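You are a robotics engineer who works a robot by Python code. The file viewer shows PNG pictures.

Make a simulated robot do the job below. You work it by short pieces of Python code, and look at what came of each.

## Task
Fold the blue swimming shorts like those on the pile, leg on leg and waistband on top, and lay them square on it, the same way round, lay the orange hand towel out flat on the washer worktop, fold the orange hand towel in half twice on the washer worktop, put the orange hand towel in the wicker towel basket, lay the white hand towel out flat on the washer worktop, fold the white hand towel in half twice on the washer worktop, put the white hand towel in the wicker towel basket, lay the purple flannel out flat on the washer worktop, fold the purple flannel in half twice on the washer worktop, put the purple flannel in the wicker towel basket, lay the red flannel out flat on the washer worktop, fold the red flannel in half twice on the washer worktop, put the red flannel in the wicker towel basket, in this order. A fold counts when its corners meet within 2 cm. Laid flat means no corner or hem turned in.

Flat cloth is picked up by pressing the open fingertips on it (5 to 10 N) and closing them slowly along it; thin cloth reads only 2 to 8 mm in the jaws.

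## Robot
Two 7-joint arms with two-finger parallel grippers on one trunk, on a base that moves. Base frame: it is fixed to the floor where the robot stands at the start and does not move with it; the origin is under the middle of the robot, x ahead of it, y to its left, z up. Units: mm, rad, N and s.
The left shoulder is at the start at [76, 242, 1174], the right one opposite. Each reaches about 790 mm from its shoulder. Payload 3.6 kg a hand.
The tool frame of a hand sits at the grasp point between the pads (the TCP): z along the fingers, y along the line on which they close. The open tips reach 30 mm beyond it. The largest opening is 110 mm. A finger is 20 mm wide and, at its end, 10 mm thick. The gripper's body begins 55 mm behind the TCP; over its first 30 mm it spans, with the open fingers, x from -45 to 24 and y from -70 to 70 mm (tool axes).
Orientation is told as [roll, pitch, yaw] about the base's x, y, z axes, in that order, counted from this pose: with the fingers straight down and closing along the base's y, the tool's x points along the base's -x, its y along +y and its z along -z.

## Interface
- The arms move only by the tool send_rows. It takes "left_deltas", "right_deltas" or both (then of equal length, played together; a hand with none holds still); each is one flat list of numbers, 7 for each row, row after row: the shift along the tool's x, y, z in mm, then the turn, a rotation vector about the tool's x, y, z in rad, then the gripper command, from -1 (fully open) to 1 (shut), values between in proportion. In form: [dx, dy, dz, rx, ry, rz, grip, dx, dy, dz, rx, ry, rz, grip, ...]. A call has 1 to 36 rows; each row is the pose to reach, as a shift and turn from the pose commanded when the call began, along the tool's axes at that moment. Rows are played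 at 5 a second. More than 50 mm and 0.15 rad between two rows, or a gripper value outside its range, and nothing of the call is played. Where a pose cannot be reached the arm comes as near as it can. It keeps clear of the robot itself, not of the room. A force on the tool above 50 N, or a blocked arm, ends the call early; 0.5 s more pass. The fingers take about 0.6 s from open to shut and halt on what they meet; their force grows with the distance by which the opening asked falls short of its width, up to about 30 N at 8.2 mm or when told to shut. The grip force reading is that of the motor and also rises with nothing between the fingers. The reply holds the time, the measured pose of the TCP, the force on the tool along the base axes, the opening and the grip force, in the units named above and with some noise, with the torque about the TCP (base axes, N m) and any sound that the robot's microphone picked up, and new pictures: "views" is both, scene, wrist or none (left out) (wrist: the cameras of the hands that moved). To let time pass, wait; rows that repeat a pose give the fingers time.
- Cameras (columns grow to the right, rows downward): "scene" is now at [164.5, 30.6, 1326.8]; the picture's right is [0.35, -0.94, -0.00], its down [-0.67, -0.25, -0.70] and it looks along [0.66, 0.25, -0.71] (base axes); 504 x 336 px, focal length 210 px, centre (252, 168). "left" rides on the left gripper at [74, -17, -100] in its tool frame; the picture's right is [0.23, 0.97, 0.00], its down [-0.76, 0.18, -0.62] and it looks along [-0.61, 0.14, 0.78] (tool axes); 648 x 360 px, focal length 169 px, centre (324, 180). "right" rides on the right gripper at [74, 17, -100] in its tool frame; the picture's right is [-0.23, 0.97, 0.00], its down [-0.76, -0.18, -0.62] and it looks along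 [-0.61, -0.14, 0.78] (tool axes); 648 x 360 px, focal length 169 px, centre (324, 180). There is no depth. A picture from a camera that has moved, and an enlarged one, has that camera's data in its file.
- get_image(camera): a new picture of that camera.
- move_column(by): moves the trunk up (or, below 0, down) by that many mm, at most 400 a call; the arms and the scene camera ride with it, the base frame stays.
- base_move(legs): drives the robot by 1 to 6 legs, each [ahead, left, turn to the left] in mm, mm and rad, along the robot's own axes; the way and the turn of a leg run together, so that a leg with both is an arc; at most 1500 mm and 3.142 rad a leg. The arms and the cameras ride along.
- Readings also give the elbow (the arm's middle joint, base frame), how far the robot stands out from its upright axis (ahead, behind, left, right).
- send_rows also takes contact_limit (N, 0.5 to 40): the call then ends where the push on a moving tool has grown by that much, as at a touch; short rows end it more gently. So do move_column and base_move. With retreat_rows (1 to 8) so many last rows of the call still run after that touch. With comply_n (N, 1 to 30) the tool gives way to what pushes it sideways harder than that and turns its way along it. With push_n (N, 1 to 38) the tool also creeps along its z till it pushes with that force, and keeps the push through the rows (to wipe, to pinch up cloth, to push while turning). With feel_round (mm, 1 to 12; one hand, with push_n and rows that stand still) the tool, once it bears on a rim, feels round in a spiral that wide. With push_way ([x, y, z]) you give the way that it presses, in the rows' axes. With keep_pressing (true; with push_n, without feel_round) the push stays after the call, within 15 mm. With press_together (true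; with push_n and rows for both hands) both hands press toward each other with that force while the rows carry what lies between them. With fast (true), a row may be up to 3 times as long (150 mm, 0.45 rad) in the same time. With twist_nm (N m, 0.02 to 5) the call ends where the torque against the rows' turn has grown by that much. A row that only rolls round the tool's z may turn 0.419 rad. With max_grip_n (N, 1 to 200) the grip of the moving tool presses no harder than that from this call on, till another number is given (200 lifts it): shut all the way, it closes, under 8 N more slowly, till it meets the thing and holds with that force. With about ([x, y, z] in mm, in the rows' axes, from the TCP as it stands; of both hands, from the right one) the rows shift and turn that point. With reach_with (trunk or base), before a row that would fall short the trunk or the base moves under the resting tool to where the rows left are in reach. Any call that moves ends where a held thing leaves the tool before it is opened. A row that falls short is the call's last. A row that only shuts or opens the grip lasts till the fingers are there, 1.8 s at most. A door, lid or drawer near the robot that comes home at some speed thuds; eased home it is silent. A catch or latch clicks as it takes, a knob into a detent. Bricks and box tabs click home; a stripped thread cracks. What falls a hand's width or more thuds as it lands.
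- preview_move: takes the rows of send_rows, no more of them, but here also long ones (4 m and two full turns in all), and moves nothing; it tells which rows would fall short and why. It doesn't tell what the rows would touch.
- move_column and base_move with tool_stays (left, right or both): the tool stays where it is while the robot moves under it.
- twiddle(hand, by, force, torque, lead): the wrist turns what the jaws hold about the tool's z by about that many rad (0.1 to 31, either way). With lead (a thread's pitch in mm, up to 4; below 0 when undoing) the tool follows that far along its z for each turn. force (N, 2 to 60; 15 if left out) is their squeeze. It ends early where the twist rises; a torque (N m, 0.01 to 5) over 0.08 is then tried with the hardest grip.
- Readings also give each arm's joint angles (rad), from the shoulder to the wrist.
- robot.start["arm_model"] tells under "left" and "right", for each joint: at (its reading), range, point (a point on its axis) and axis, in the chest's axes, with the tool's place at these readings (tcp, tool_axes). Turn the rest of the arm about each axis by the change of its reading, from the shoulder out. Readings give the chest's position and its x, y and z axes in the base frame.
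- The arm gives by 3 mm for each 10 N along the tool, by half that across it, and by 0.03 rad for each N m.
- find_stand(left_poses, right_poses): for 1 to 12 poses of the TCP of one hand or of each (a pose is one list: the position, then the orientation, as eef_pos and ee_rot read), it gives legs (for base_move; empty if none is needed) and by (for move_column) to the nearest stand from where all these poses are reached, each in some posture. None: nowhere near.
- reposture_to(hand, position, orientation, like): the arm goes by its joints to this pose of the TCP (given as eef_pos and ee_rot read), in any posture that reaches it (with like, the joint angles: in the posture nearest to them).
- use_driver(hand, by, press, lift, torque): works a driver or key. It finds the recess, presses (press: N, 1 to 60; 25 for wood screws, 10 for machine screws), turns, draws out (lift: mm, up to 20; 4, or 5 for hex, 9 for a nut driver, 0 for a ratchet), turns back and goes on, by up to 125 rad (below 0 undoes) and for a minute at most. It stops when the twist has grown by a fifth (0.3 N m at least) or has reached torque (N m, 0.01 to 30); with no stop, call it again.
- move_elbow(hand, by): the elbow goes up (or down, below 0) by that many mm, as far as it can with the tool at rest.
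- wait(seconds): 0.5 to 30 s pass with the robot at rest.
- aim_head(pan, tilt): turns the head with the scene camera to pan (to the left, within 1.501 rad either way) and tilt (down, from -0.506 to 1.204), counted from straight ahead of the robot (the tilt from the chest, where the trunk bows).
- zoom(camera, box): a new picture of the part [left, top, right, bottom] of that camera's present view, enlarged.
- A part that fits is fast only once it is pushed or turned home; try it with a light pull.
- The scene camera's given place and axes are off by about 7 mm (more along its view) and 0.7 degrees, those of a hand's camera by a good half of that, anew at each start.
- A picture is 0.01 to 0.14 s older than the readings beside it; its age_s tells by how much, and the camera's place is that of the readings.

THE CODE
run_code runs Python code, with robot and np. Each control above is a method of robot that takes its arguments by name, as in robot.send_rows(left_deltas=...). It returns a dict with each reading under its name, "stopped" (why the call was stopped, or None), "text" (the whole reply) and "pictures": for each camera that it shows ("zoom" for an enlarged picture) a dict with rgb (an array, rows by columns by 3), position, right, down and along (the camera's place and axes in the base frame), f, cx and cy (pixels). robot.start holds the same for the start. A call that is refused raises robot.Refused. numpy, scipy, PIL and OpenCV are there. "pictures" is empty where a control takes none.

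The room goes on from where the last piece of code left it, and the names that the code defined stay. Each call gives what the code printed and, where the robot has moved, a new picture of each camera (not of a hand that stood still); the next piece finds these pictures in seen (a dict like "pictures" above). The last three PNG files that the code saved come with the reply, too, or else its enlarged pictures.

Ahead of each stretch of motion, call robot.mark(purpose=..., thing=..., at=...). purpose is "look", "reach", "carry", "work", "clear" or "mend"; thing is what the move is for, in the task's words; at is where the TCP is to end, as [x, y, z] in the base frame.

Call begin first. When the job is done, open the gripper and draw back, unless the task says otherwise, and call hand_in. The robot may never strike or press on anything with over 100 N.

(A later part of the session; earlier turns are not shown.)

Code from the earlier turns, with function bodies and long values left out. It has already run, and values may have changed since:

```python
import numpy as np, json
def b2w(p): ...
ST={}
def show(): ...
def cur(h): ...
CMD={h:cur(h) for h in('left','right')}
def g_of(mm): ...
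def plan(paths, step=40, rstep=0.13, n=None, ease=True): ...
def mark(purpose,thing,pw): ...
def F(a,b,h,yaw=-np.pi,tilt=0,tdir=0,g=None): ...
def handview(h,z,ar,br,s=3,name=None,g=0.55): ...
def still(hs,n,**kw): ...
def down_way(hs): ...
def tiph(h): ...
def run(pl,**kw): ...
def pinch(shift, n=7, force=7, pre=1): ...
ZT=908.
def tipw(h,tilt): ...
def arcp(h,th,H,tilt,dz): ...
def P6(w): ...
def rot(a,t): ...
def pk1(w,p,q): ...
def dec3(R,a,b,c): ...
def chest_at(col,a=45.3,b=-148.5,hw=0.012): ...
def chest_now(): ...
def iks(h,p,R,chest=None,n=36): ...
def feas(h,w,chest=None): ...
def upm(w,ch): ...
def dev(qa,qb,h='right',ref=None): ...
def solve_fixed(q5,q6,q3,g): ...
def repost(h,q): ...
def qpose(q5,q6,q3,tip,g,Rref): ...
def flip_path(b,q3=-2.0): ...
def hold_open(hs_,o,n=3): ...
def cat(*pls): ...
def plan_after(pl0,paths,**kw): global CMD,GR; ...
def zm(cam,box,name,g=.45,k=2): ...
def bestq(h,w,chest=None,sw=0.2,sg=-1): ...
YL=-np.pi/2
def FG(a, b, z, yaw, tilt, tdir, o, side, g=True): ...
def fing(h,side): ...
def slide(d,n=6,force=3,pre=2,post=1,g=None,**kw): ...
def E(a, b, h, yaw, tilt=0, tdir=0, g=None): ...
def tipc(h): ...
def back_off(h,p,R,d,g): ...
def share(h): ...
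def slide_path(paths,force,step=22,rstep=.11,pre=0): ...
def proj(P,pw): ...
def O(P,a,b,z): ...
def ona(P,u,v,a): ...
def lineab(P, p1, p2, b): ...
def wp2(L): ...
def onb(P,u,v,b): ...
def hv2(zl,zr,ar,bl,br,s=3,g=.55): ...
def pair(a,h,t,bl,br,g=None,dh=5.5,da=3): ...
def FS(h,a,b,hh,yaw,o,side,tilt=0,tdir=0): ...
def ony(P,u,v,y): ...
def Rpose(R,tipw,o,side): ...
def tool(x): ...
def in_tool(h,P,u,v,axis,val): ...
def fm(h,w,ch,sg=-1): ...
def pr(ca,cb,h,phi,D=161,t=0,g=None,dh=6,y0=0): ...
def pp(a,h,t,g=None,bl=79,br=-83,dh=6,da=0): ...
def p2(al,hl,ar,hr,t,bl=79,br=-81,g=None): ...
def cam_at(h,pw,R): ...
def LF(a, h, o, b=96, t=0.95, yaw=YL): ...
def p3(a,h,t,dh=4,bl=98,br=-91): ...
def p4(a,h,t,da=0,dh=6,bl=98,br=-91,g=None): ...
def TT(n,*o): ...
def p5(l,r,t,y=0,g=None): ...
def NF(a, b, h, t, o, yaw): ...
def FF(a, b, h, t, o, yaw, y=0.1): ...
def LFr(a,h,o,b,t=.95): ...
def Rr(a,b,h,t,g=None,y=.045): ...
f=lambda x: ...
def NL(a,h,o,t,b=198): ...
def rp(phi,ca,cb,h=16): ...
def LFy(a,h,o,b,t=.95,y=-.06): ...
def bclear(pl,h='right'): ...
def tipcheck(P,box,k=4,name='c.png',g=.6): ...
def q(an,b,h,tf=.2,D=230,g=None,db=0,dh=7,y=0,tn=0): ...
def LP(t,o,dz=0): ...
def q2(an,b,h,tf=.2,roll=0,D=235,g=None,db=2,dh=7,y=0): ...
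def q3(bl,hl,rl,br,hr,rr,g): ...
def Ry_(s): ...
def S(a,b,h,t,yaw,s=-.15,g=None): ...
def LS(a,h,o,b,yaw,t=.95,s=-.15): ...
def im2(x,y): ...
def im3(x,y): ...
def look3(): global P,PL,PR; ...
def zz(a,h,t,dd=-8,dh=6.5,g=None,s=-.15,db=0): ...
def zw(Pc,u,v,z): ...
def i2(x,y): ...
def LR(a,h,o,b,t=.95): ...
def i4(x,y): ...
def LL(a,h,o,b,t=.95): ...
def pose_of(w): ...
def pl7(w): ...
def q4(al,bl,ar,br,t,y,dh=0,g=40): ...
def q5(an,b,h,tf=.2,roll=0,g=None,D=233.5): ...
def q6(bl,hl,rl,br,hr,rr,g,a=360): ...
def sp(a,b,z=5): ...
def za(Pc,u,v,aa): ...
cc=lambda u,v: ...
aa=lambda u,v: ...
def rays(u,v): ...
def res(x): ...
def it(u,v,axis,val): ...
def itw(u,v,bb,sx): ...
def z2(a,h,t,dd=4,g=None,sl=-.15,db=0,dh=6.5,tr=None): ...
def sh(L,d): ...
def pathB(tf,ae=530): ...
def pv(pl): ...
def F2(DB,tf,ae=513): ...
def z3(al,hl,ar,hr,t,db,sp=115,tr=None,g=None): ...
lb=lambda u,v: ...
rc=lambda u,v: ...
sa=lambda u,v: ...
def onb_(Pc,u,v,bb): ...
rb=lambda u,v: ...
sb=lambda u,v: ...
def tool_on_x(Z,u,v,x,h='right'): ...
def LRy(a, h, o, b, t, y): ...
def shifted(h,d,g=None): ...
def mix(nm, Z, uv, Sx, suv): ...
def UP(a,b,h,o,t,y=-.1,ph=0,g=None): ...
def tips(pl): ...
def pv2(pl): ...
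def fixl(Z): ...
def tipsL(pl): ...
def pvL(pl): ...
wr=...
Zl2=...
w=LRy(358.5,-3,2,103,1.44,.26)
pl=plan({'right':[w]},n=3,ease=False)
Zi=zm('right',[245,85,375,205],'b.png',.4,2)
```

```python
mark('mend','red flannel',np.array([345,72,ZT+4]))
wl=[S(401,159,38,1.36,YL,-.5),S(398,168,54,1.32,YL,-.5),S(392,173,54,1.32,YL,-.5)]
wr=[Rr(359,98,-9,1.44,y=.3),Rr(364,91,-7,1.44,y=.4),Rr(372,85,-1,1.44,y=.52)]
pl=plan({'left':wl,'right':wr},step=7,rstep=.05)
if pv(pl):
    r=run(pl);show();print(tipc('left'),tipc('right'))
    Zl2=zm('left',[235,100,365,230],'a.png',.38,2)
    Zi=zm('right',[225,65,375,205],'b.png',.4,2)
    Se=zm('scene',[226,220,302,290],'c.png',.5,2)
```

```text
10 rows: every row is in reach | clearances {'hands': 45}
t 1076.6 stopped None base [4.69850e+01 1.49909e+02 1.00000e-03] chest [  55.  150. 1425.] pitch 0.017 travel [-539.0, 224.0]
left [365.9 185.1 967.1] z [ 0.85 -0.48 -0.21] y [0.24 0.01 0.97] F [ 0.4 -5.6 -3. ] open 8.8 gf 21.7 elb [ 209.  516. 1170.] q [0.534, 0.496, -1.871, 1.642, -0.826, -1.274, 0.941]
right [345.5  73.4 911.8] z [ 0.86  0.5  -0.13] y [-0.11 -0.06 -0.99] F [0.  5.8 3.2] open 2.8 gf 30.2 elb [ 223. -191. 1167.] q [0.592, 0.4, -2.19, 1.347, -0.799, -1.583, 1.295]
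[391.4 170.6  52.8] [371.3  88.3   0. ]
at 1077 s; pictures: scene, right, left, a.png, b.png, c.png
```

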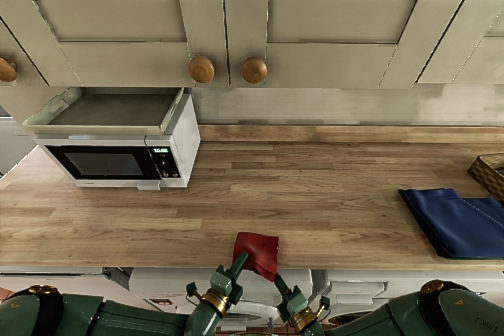

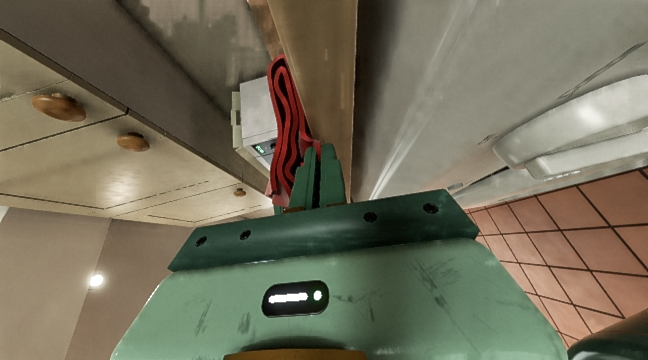

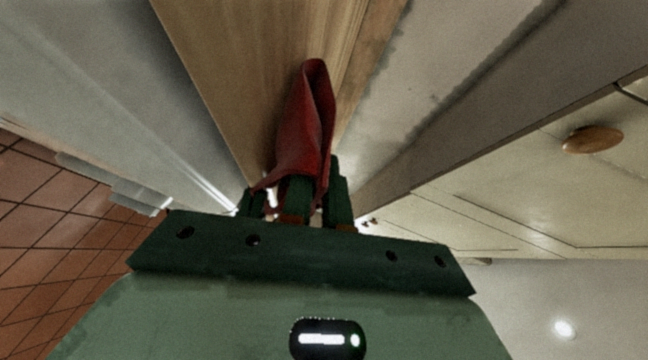

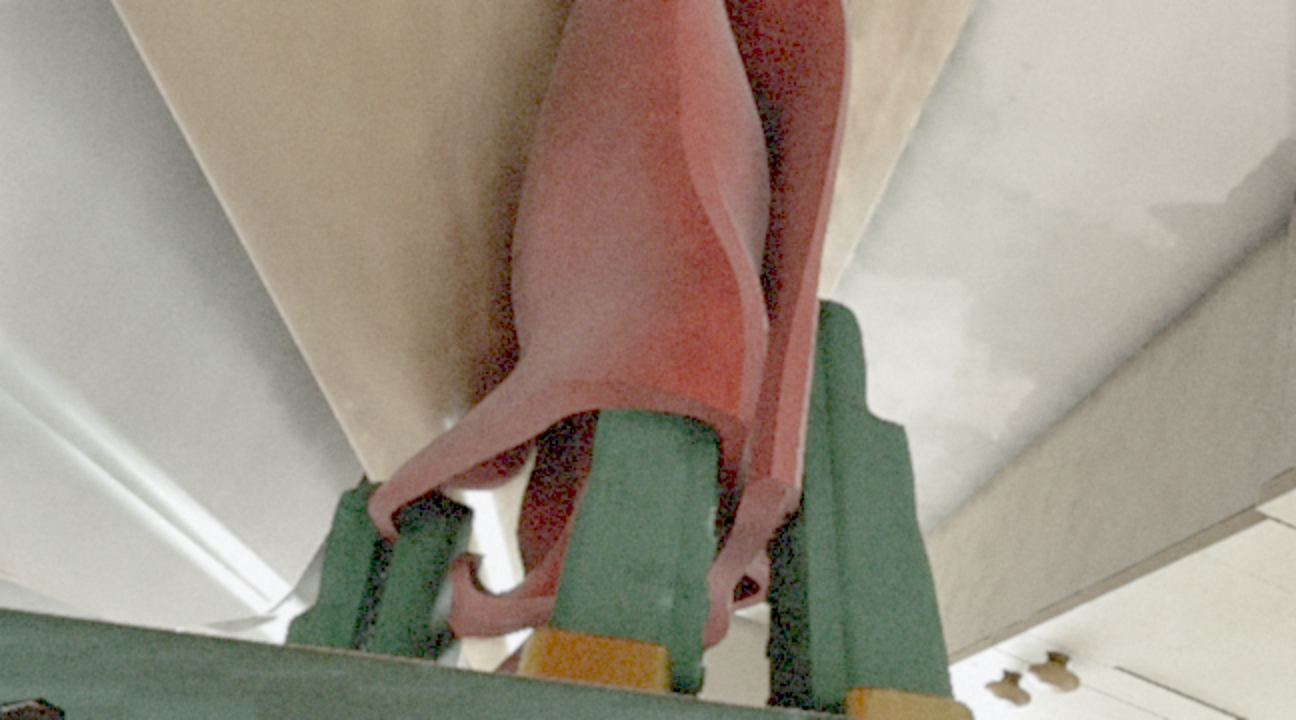

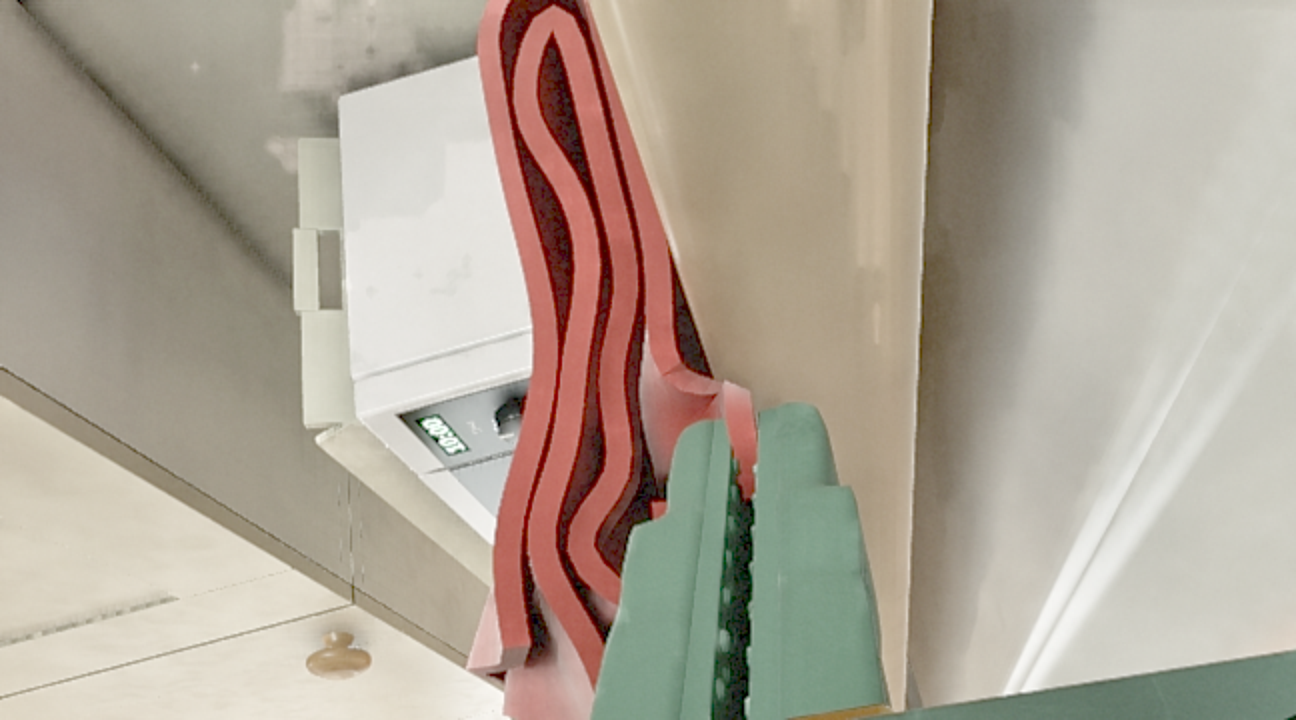

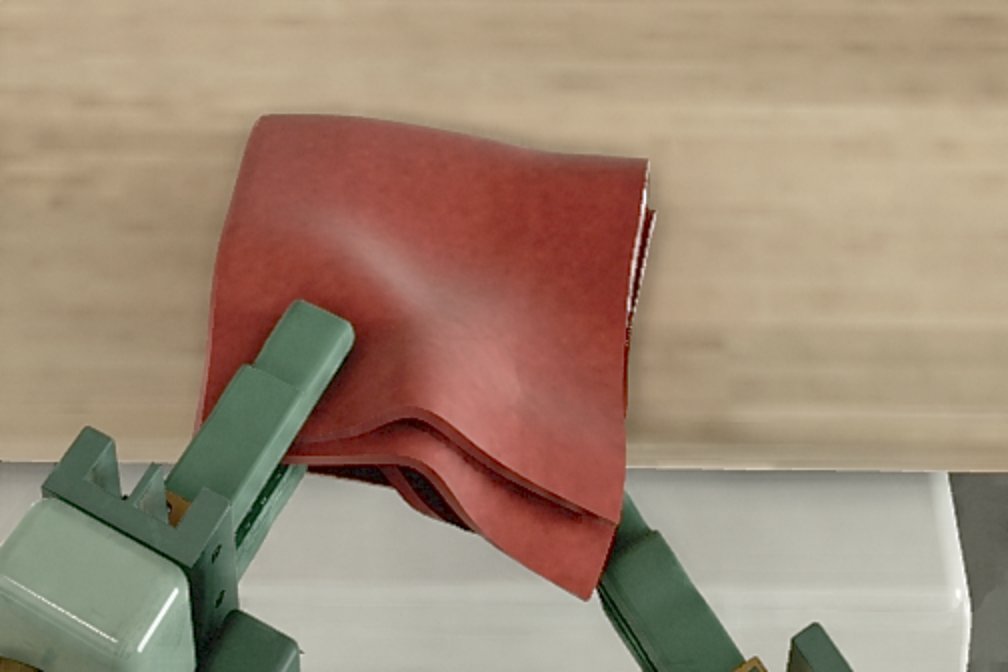

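```python
mark('mend','red flannel',np.array([357,187,ZT+25]))
wl=[S(386,170,38,1.37,YL,-.56),S(381,170,21,1.42,YL,-.63)]
wr=[Rr(372,86.5,1,1.44,y=.5),Rr(371,86,3,1.44,y=.48)]
pl=plan({'left':wl,'right':wr},step=8,rstep=.05)
if pv(pl):
    r=run(pl);show();print(tipc('left'),tipc('right'))
    Zl2=zm('left',[235,100,365,230],'a.png',.38,2)
    Zi=zm('right',[225,75,375,225],'b.png',.4,2)
    Se=zm('scene',[226,220,302,290],'c.png',.5,2)
```

```text
7 rows: every row is in reach | clearances {'hands': 77}
t 1078.5 stopped None base [4.69850e+01 1.49909e+02 1.00000e-03] chest [  56.  150. 1425.] pitch 0.018 travel [-539.0, 224.0]
left [356.1 186.8 932.6] z [ 0.8  -0.59 -0.12] y [0.15 0.   0.99] F [ 0.7 -1.3  0.5] open 8.6 gf 20.5 elb [ 207.  501. 1163.] q [0.522, 0.443, -1.946, 1.412, -1.084, -1.258, 1.178]
right [345.5  69.7 913.1] z [ 0.88  0.46 -0.14] y [-0.12 -0.06 -0.99] F [0.1 1.3 0.5] open 2.8 gf 29.7 elb [ 220. -194. 1166.] q [0.579, 0.41, -2.164, 1.374, -0.77, -1.593, 1.269]
[380.2 169.2  20.9] [371.8  83.5   0.9]
at 1079 s; pictures: scene, right, left, a.png, b.png, c.png
```

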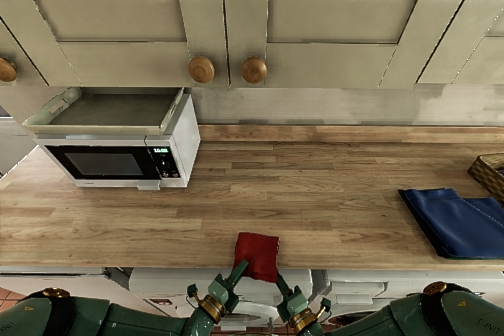

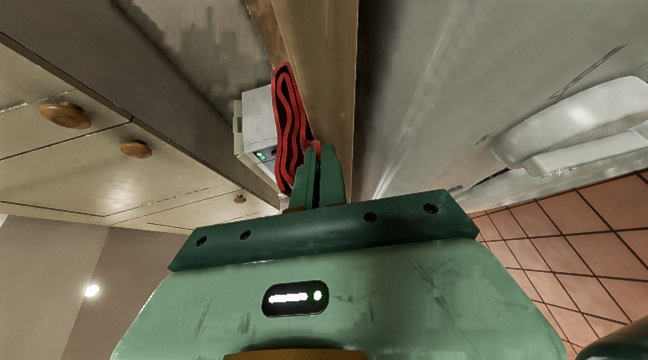

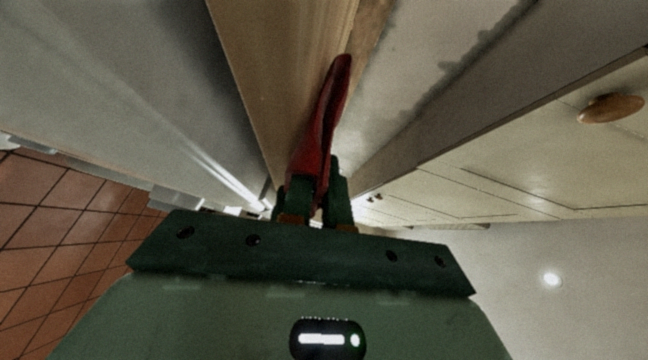

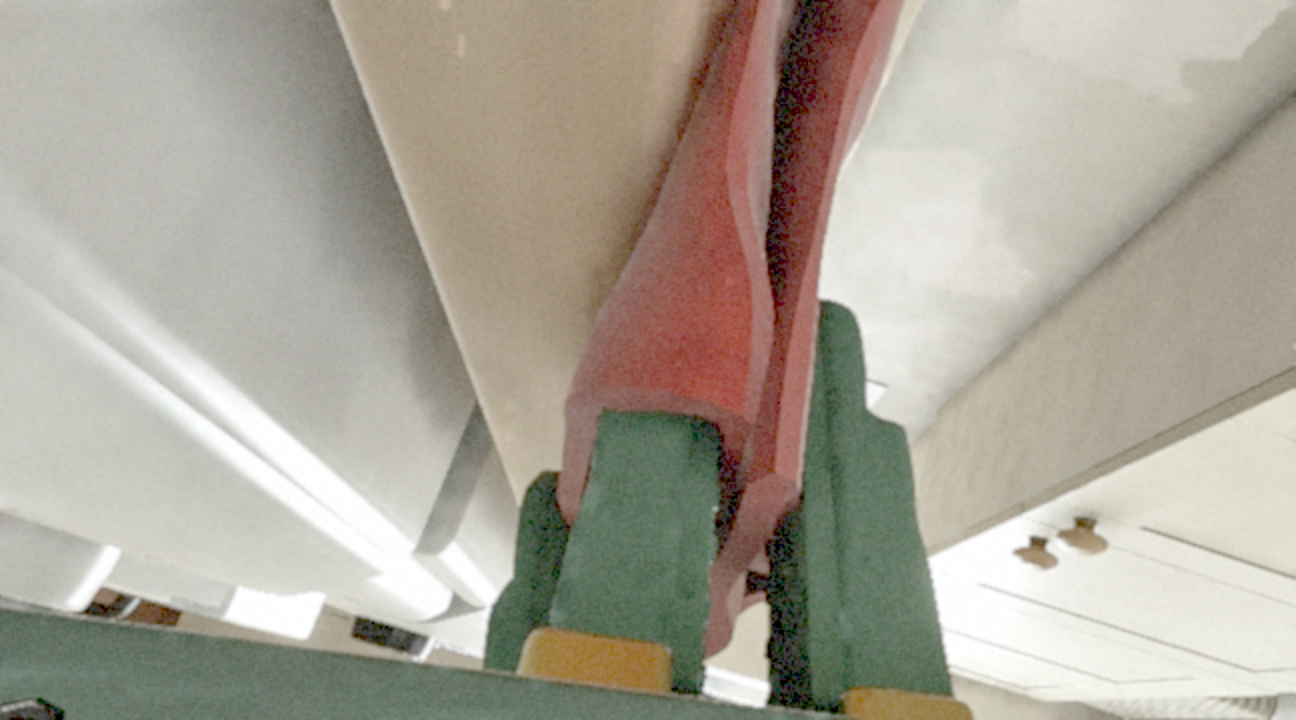

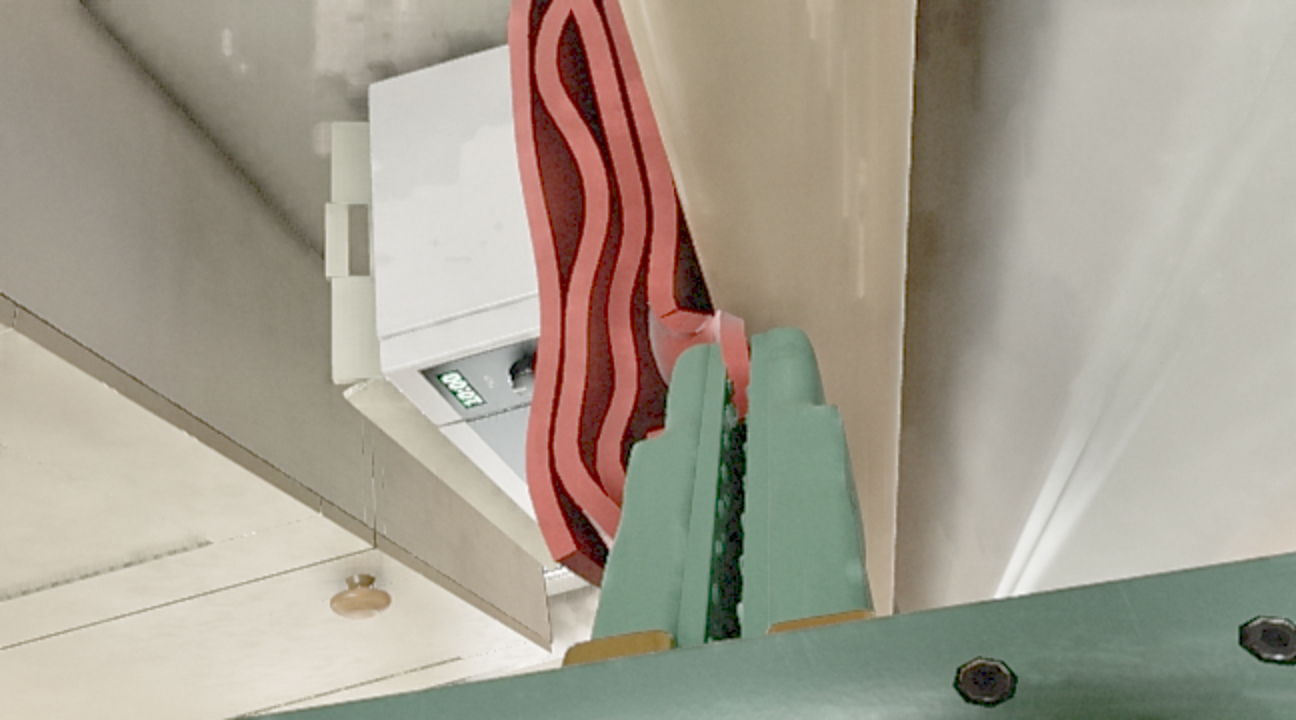

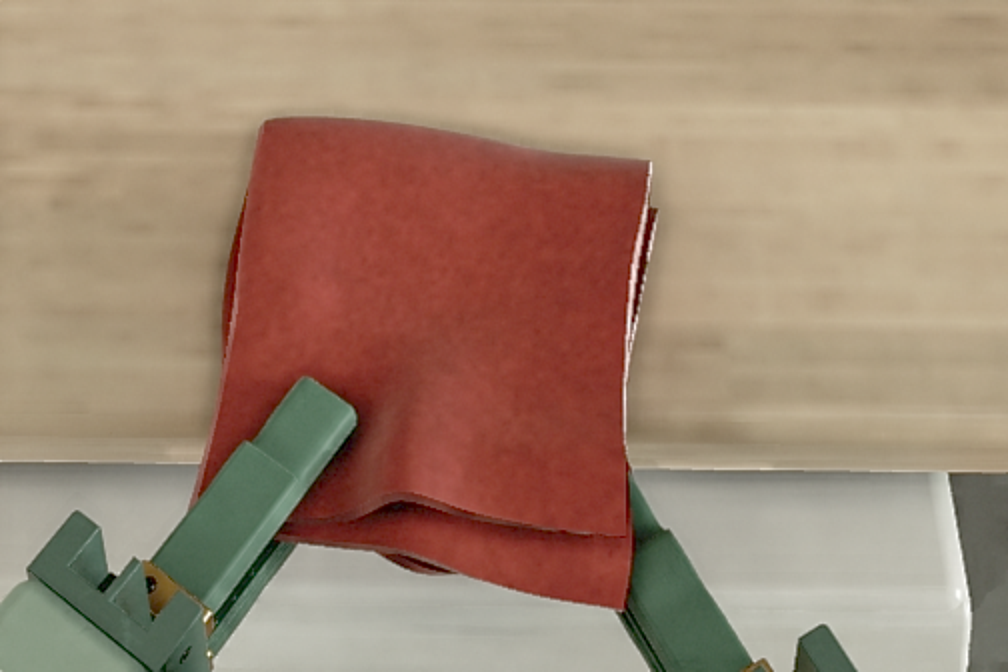

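```python
mark('mend','red flannel',np.array([298,68,ZT-4]))
print((b2w(CMD['right'][0])-b2w(cur('right')[0])).round(1))
wr=[UP(371,84,3,12,1.44,.48),UP(360,84,4,22,1.44,.46),UP(340,83,4,28,1.42,.46),UP(320,80,1,30,1.38,.46)]
pl=plan({'right':wr},step=8,rstep=.05)
if pv2(pl):
    r=run(pl);show();print(tipc('left'),tipc('right'))
    Zl2=zm('left',[235,120,365,240],'a.png',.38,2)
    Zi=zm('right',[245,60,385,205],'b.png',.4,2)
    Se=zm('scene',[226,220,302,290],'c.png',.5,2)
```

```text
[0. 0. 0.]
9 rows: every row is in reach | clearances {}
t 1080.9 stopped None base [4.69850e+01 1.49909e+02 1.00000e-03] chest [  55.  150. 1425.] pitch 0.017 travel [-539.0, 224.0]
left [355.9 187.1 932.5] z [ 0.8  -0.58 -0.13] y [ 0.15 -0.    0.99] F [0.5 0.3 0.7] open 8.5 gf 21.1 elb [ 207.  501. 1163.] q [0.522, 0.445, -1.946, 1.414, -1.082, -1.257, 1.175]
right [290.3  65.5 899.8] z [ 0.88  0.43 -0.18] y [-0.16 -0.08 -0.98] F [0.7 0.2 0.6] open 30.7 gf 0.0 elb [ 190. -195. 1152.] q [0.468, 0.415, -2.162, 1.389, -0.747, -1.684, 1.246]
[379.9 169.5  20.7] [316.8  78.4 -13.7]
at 1082 s; pictures: scene, right, a.png, b.png, c.png
```

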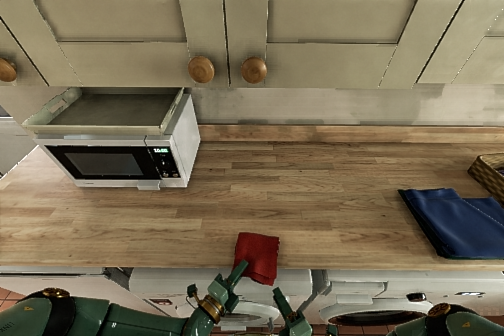

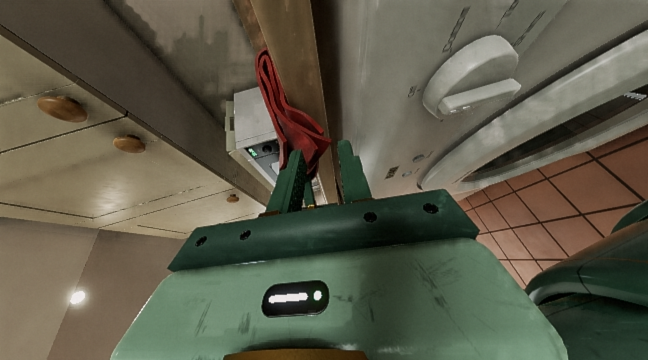

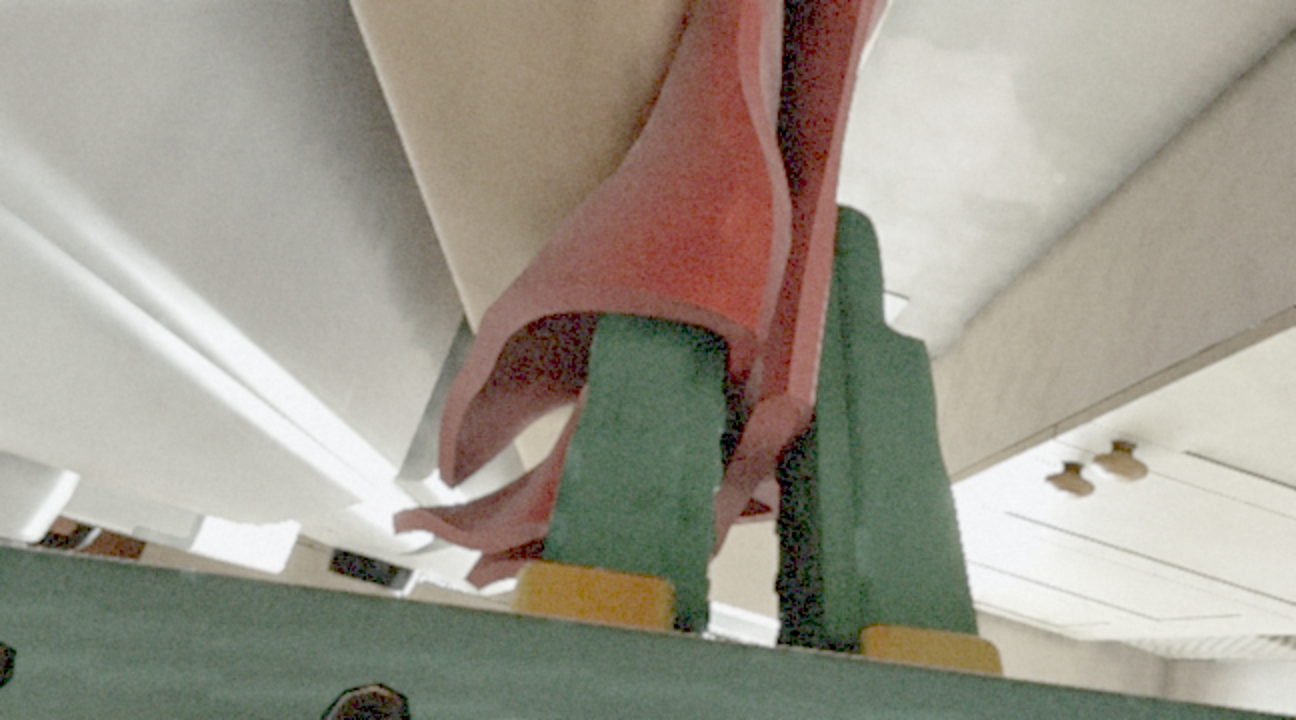

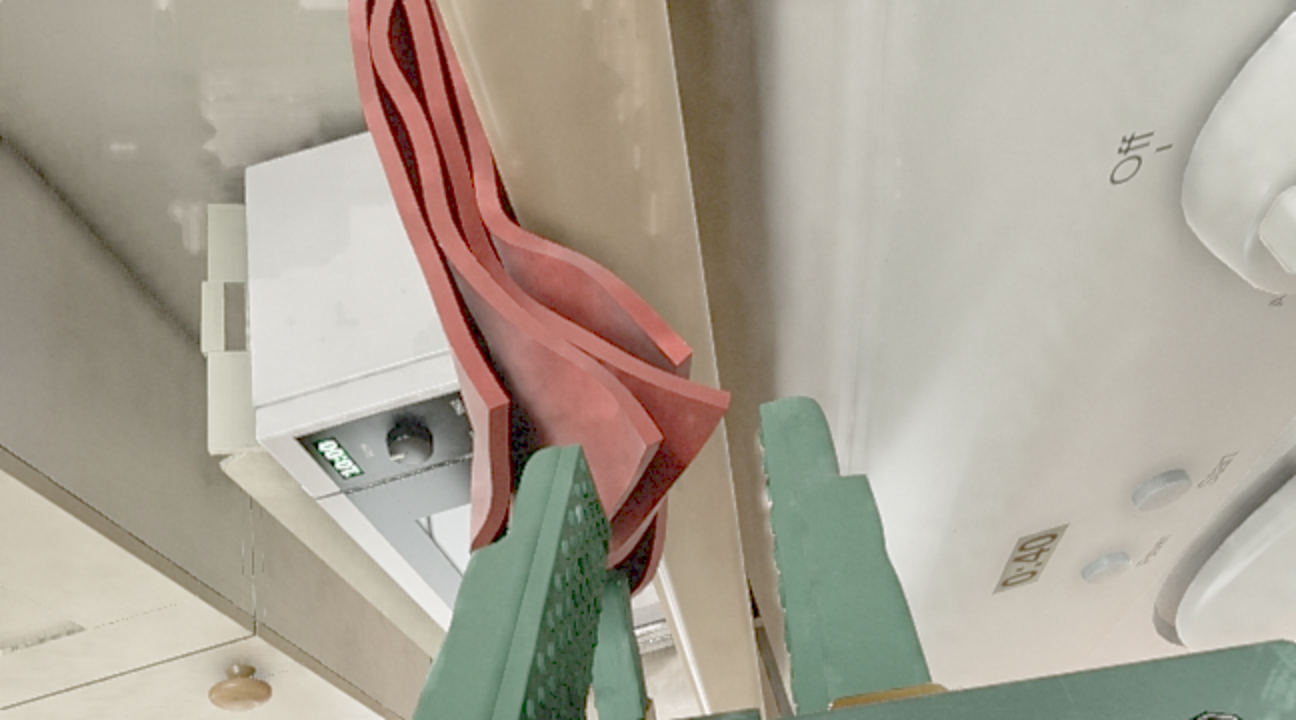

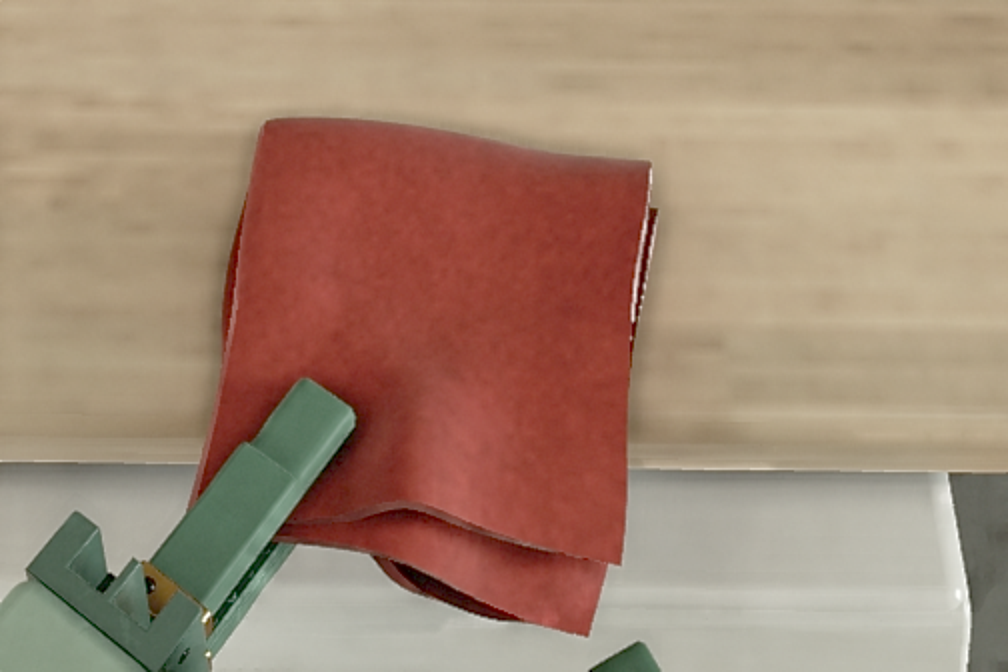

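```python
Zk=fixl(Zl2)
mix('OU',Zi,(498,403),Se,(622,564));mix('IU',Zi,(653,441),Se,(589,635))
TT('IU',(Zk,472,582),(Zi,653,441));TT('T',(Zk,397,521),(Zi,727,400));TT('B',(Zk,452,484),(Zi,682,358))
for n,(u,v) in dict(OU=(498,403),IU=(653,441),T=(727,400),B=(682,358)).items(): print(n,[onb_(Zi,u,v,bb) for bb in(72,78,84,90)])
for n,(u,v) in dict(IU=(472,582),T=(397,521),B=(452,484)).items(): print('L',n,[onb_(Zk,u,v,bb) for bb in(72,84,96)])
```

```text
OU hand cam [346.   77.5  17.4] scene [346.   80.8  13.4]
IU hand cam [333.6  86.2  -8.9] scene [333.7  89.7 -12.9]
IU [325.2  75.8 -10.5] [1.8 1.8]
T [333.1  82.2 -27.4] [3.2 3.2]
B [343.6  78.4 -21. ] [2.4 2.4]
OU [array([340.9,  72. ,  16.4]), array([346.5,  78. ,  17.5]), array([352. ,  84. ,  18.7]), array([357.5,  90. ,  19.9])]
IU [array([322.7,  72. ,  -8.7]), array([327.3,  78. ,  -8.8]), array([331.9,  84. ,  -8.9]), array([336.5,  90. ,  -9. ])]
T [array([326.7,  72. , -23.2]), array([331.5,  78. , -24. ]), array([336.3,  84. , -24.9]), array([341. ,  90. , -25.7])]
B [array([338.8,  72. , -18.1]), array([344.2,  78. , -18.7]), array([349.6,  84. , -19.3]), array([355. ,  90. , -19.9])]
L IU [array([324.9,  72. , -12.7]), array([324.8,  84. , -11.2]), array([324.7,  96. ,  -9.7])]
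L T [array([332.4,  72. , -32.5]), array([331.9,  84. , -30. ]), array([331.5,  96. , -27.5])]
L B [array([343.6,  72. , -24.5]), array([342.6,  84. , -22.4]), array([341.5,  96. , -20.4])]
at 1082 s; pictures: none, as the robot has not moved
```

```python
mark('mend','red flannel',np.array([335,72,ZT+27]))
wr=[LRy(320,-4,26,66,1.45,.54),LRy(331,8,24,68,1.5,.6),LRy(345,9.5,24,78,1.5,.6),LRy(353,13,24,84,1.5,.6),LRy(358,18,21,87,1.5,.6)]
pl=plan({'right':wr},step=8,rstep=.05)
tips(pl)
if pv2(pl):
    r=run(pl);print(b2w(ST['right_ft_force']).round(1),fing('right',1)-[0,0,ZT],fing('right',-1)-[0,0,ZT])
    Zi=zm('right',[235,40,395,205],'b.png',.4,2)
    Se=zm('scene',[226,220,302,290],'c.png',.5,2)
```

```text
low [315.  74. -24.] up [319.  76.   5.] 29
low [315.  69. -16.] up [319.  72.  12.] 28
low [318.  67.  -9.] up [321.  69.  18.] 27
low [321.  66.  -2.] up [324.  68.  24.] 26
low [327.  67.   5.] up [329.  68.  30.] 25
low [333.  69.   8.] up [335.  70.  32.] 24
low [340.  74.   9.] up [341.  75.  33.] 24
low [346.  79.  10.] up [348.  80.  34.] 24
low [352.  83.  12.] up [353.  84.  36.] 24
low [356.  86.  16.] up [357.  87.  38.] 22
low [358.  87.  18.] up [359.  88.  39.] 21
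11 rows: every row is in reach | clearances {'hands': 77}
[ 0.5 -0.3  0.5] [357.8  86.9  17.9] [359.   87.8  39.6]
at 1084 s; pictures: scene, right, b.png, c.png
```

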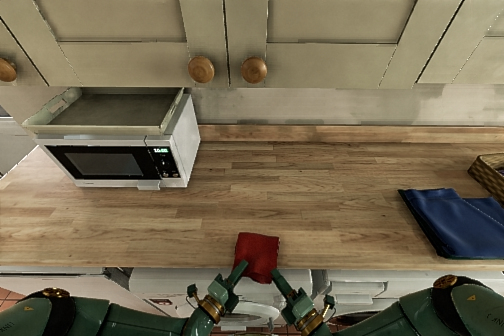

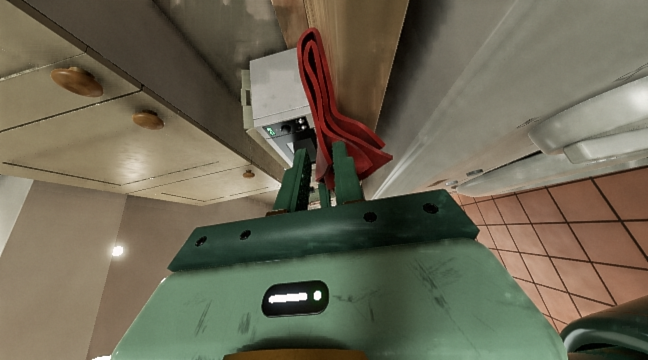

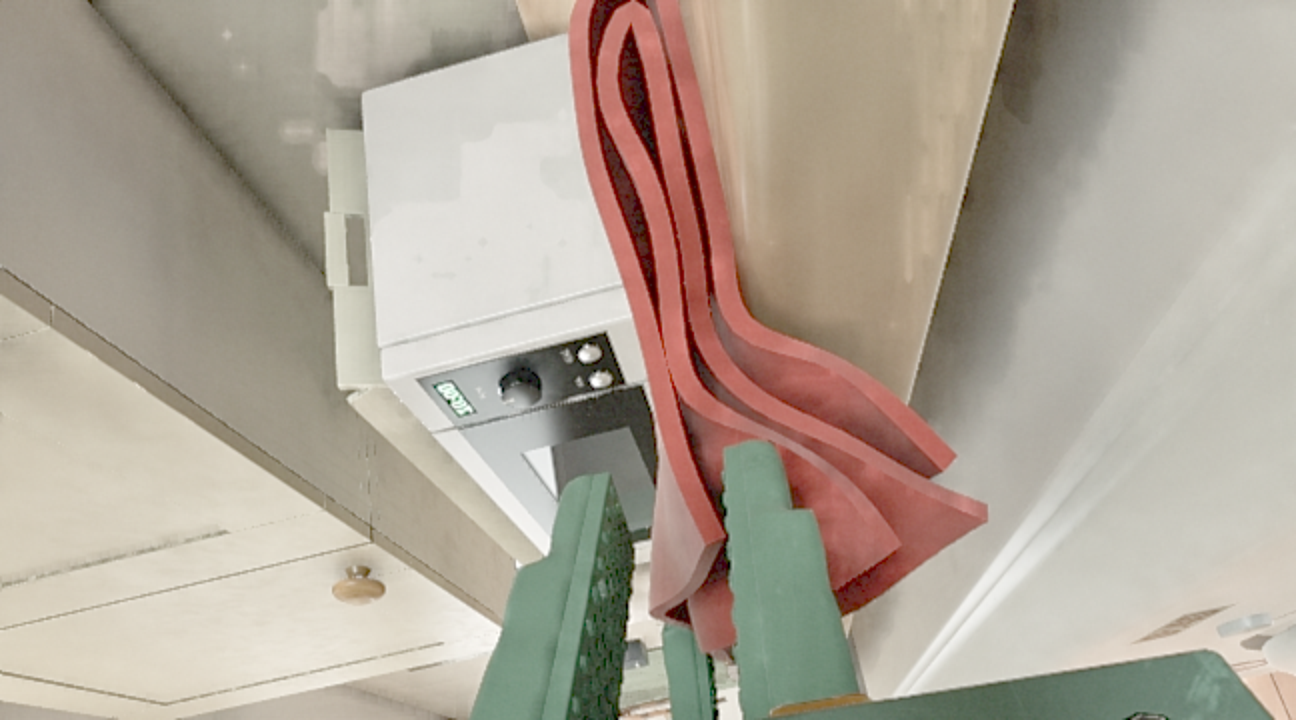

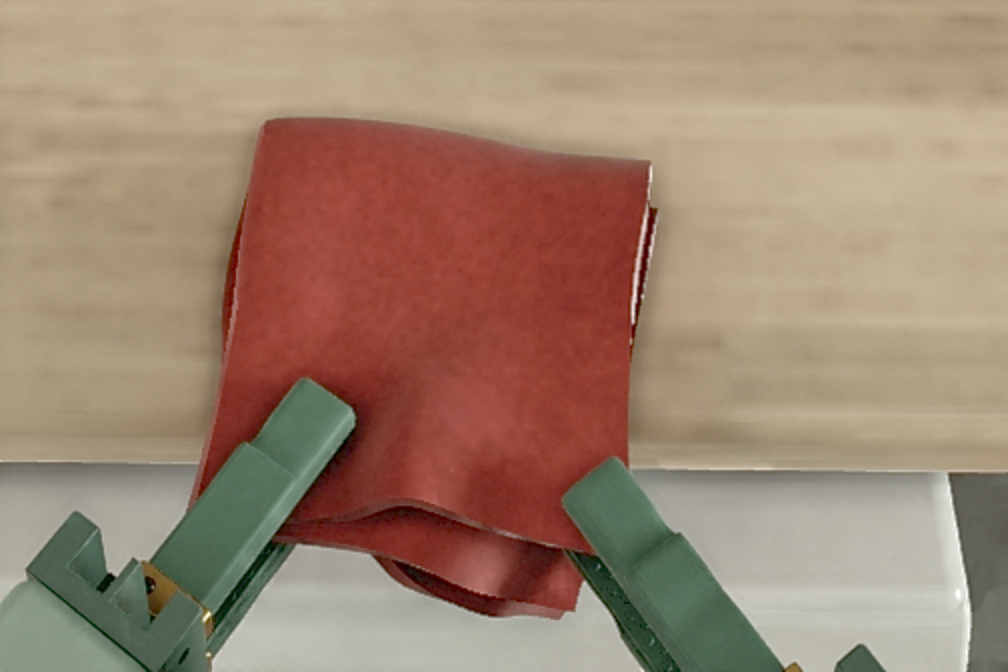

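```python
print([tool_on_x(Zi,713,540,x) for x in(-4,0,4,8)])
mark('mend','red flannel',np.array([322,70,ZT+34]))
w=LRy(358,22,2,87,1.5,.6);w['g']=g_of(0)
pl=plan({'right':[w]},n=3,ease=False);pl['right']+=[pl['right'][-1]]*2
r=run(pl);print(ST['right_opening'],ST['right_finger_force'],tipc('right'))
if ST['right_opening']>1.5:
    pl=plan({'right':[Rr(357,87,38,1.48,y=.6),Rr(346,87.5,34,1.5,y=.58)]},step=6)
    r=run(pl);show();print(tipc('right'))
Zi=zm('right',[235,30,395,205],'b.png',.4,2)
Se=zm('scene',[226,220,302,290],'c.png',.5,2)
```

```text
[array([-4. ,  4.2, 22.7]), array([ 0. ,  4.9, 16.4]), array([ 4. ,  5.5, 10.2]), array([8. , 6.2, 3.9])]
2.8 24.3 [358.   87.4  23.2]
t 1087.1 stopped None base [4.69850e+01 1.49909e+02 1.00000e-03] chest [  55.  150. 1425.] pitch 0.017 travel [-539.0, 224.0]
left [355.9 187.2 932.5] z [ 0.8  -0.58 -0.13] y [ 0.15 -0.    0.99] F [0.4 0.1 0.7] open 8.5 gf 20.9 elb [ 207.  501. 1163.] q [0.522, 0.445, -1.946, 1.414, -1.082, -1.257, 1.175]
right [321.   71.3 944.1] z [ 0.84  0.54 -0.07] y [-0.05 -0.04 -1.  ] F [ 1.3 -0.2  0.4] open 2.8 gf 24.0 elb [ 219. -214. 1174.] q [0.592, 0.478, -2.192, 1.496, -0.883, -1.63, 1.237]
[346.2  87.5  34.1]
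at 1087 s; pictures: scene, right, b.png, c.png
```

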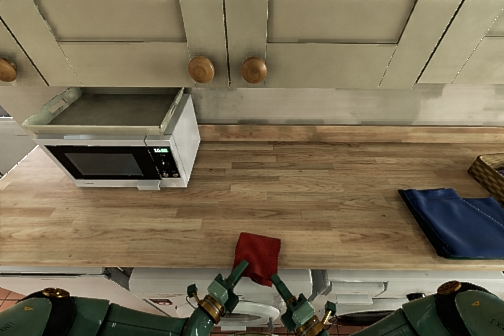

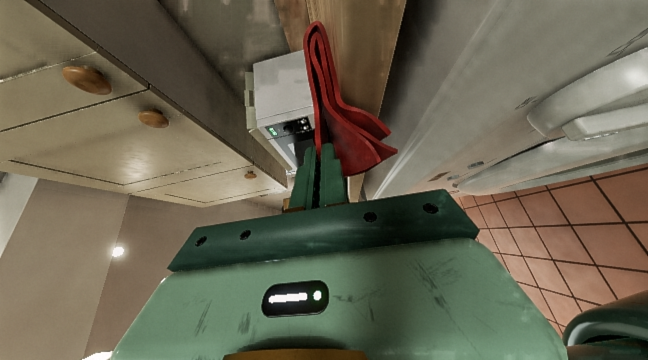

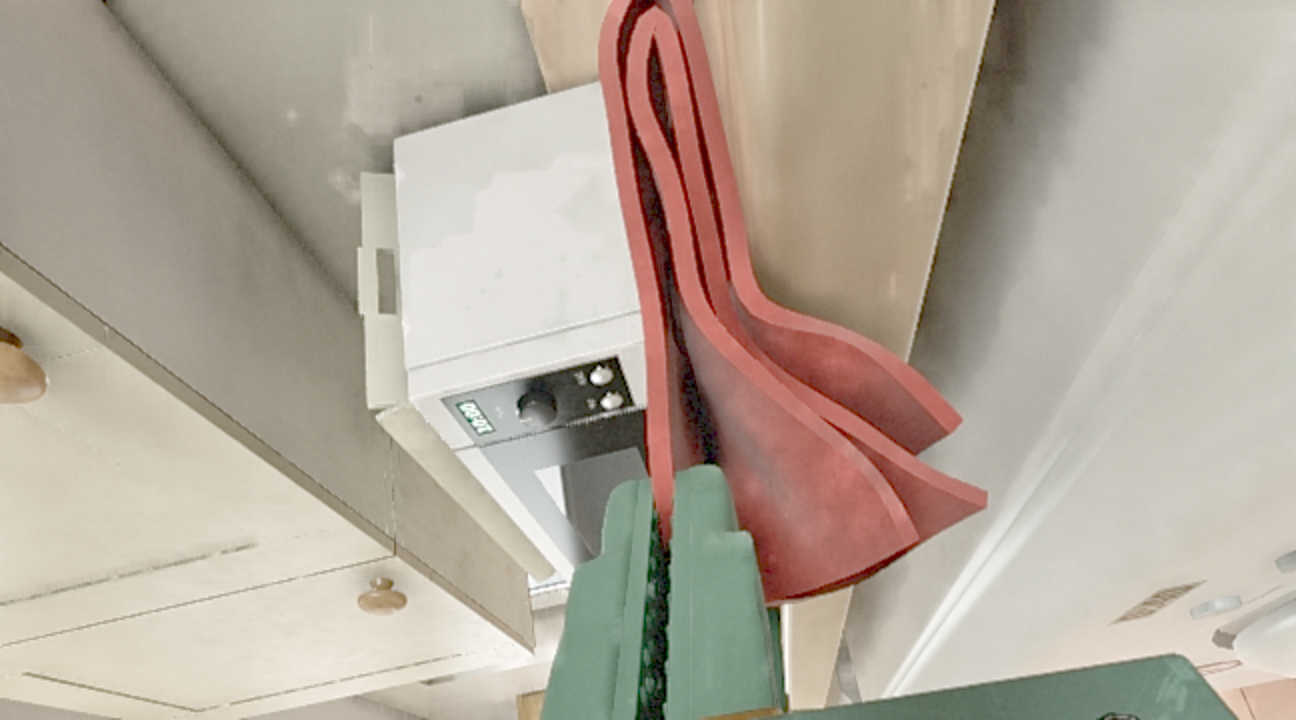

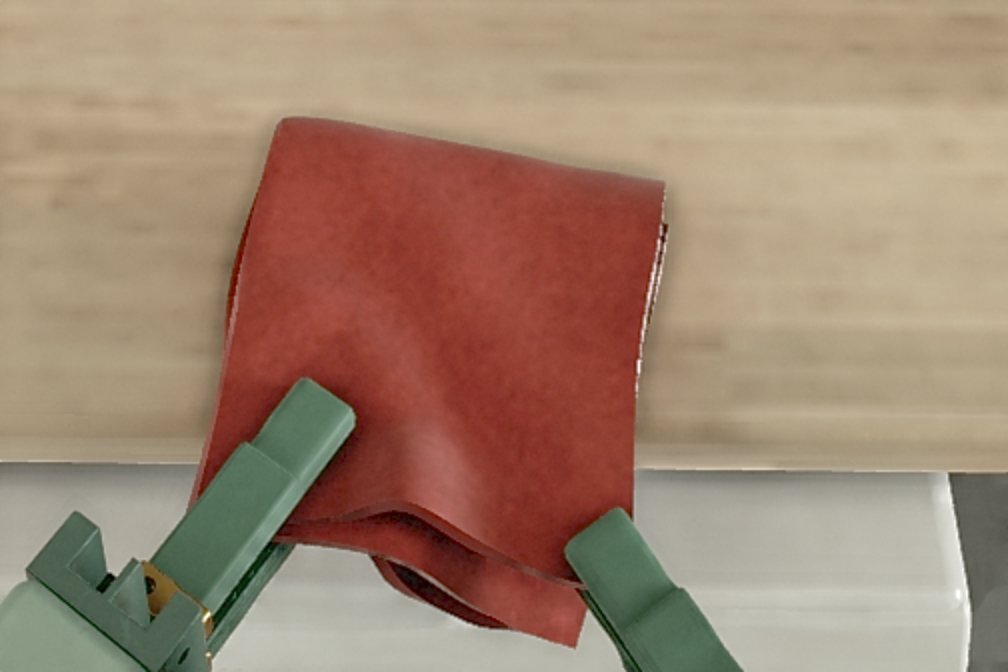

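```python
Zl2=zm('left',[235,120,365,240],'a.png',.38,2)
Zj=zm('right',[290,10,350,70],'b.png',.4,2)
mix('IU',Zi,(910,540),Se,(576,646))
for n,(u,v) in dict(IU=(910,540),T=(985,497),B=(955,425)).items(): print(n,[onb_(Zi,u,v,bb) for bb in(78,84,90)])
for n,(u,v,h) in dict(farR=(664,182,20),inner=(667,226,15),V=(282,118,22)).items(): print(n,zw(Se,u,v,h))
```

```text
IU hand cam [331.1  88.5  -9.9] scene [331.1  93.8 -13.9]
IU [array([326.9,  78. ,  -7.1]), array([329.3,  84. ,  -8.7]), array([331.7,  90. , -10.3])]
T [array([332.1,  78. , -22.6]), array([334.8,  84. , -25. ]), array([337.4,  90. , -27.3])]
B [array([348.5,  78. , -22. ]), array([351.9,  84. , -24.3]), array([355.4,  90. , -26.6])]
farR [463.4  58.2  20. ]
inner [450.3  58.   15. ]
V [485.2 188.4  22. ]
at 1087 s; pictures: a.png, b.png
```

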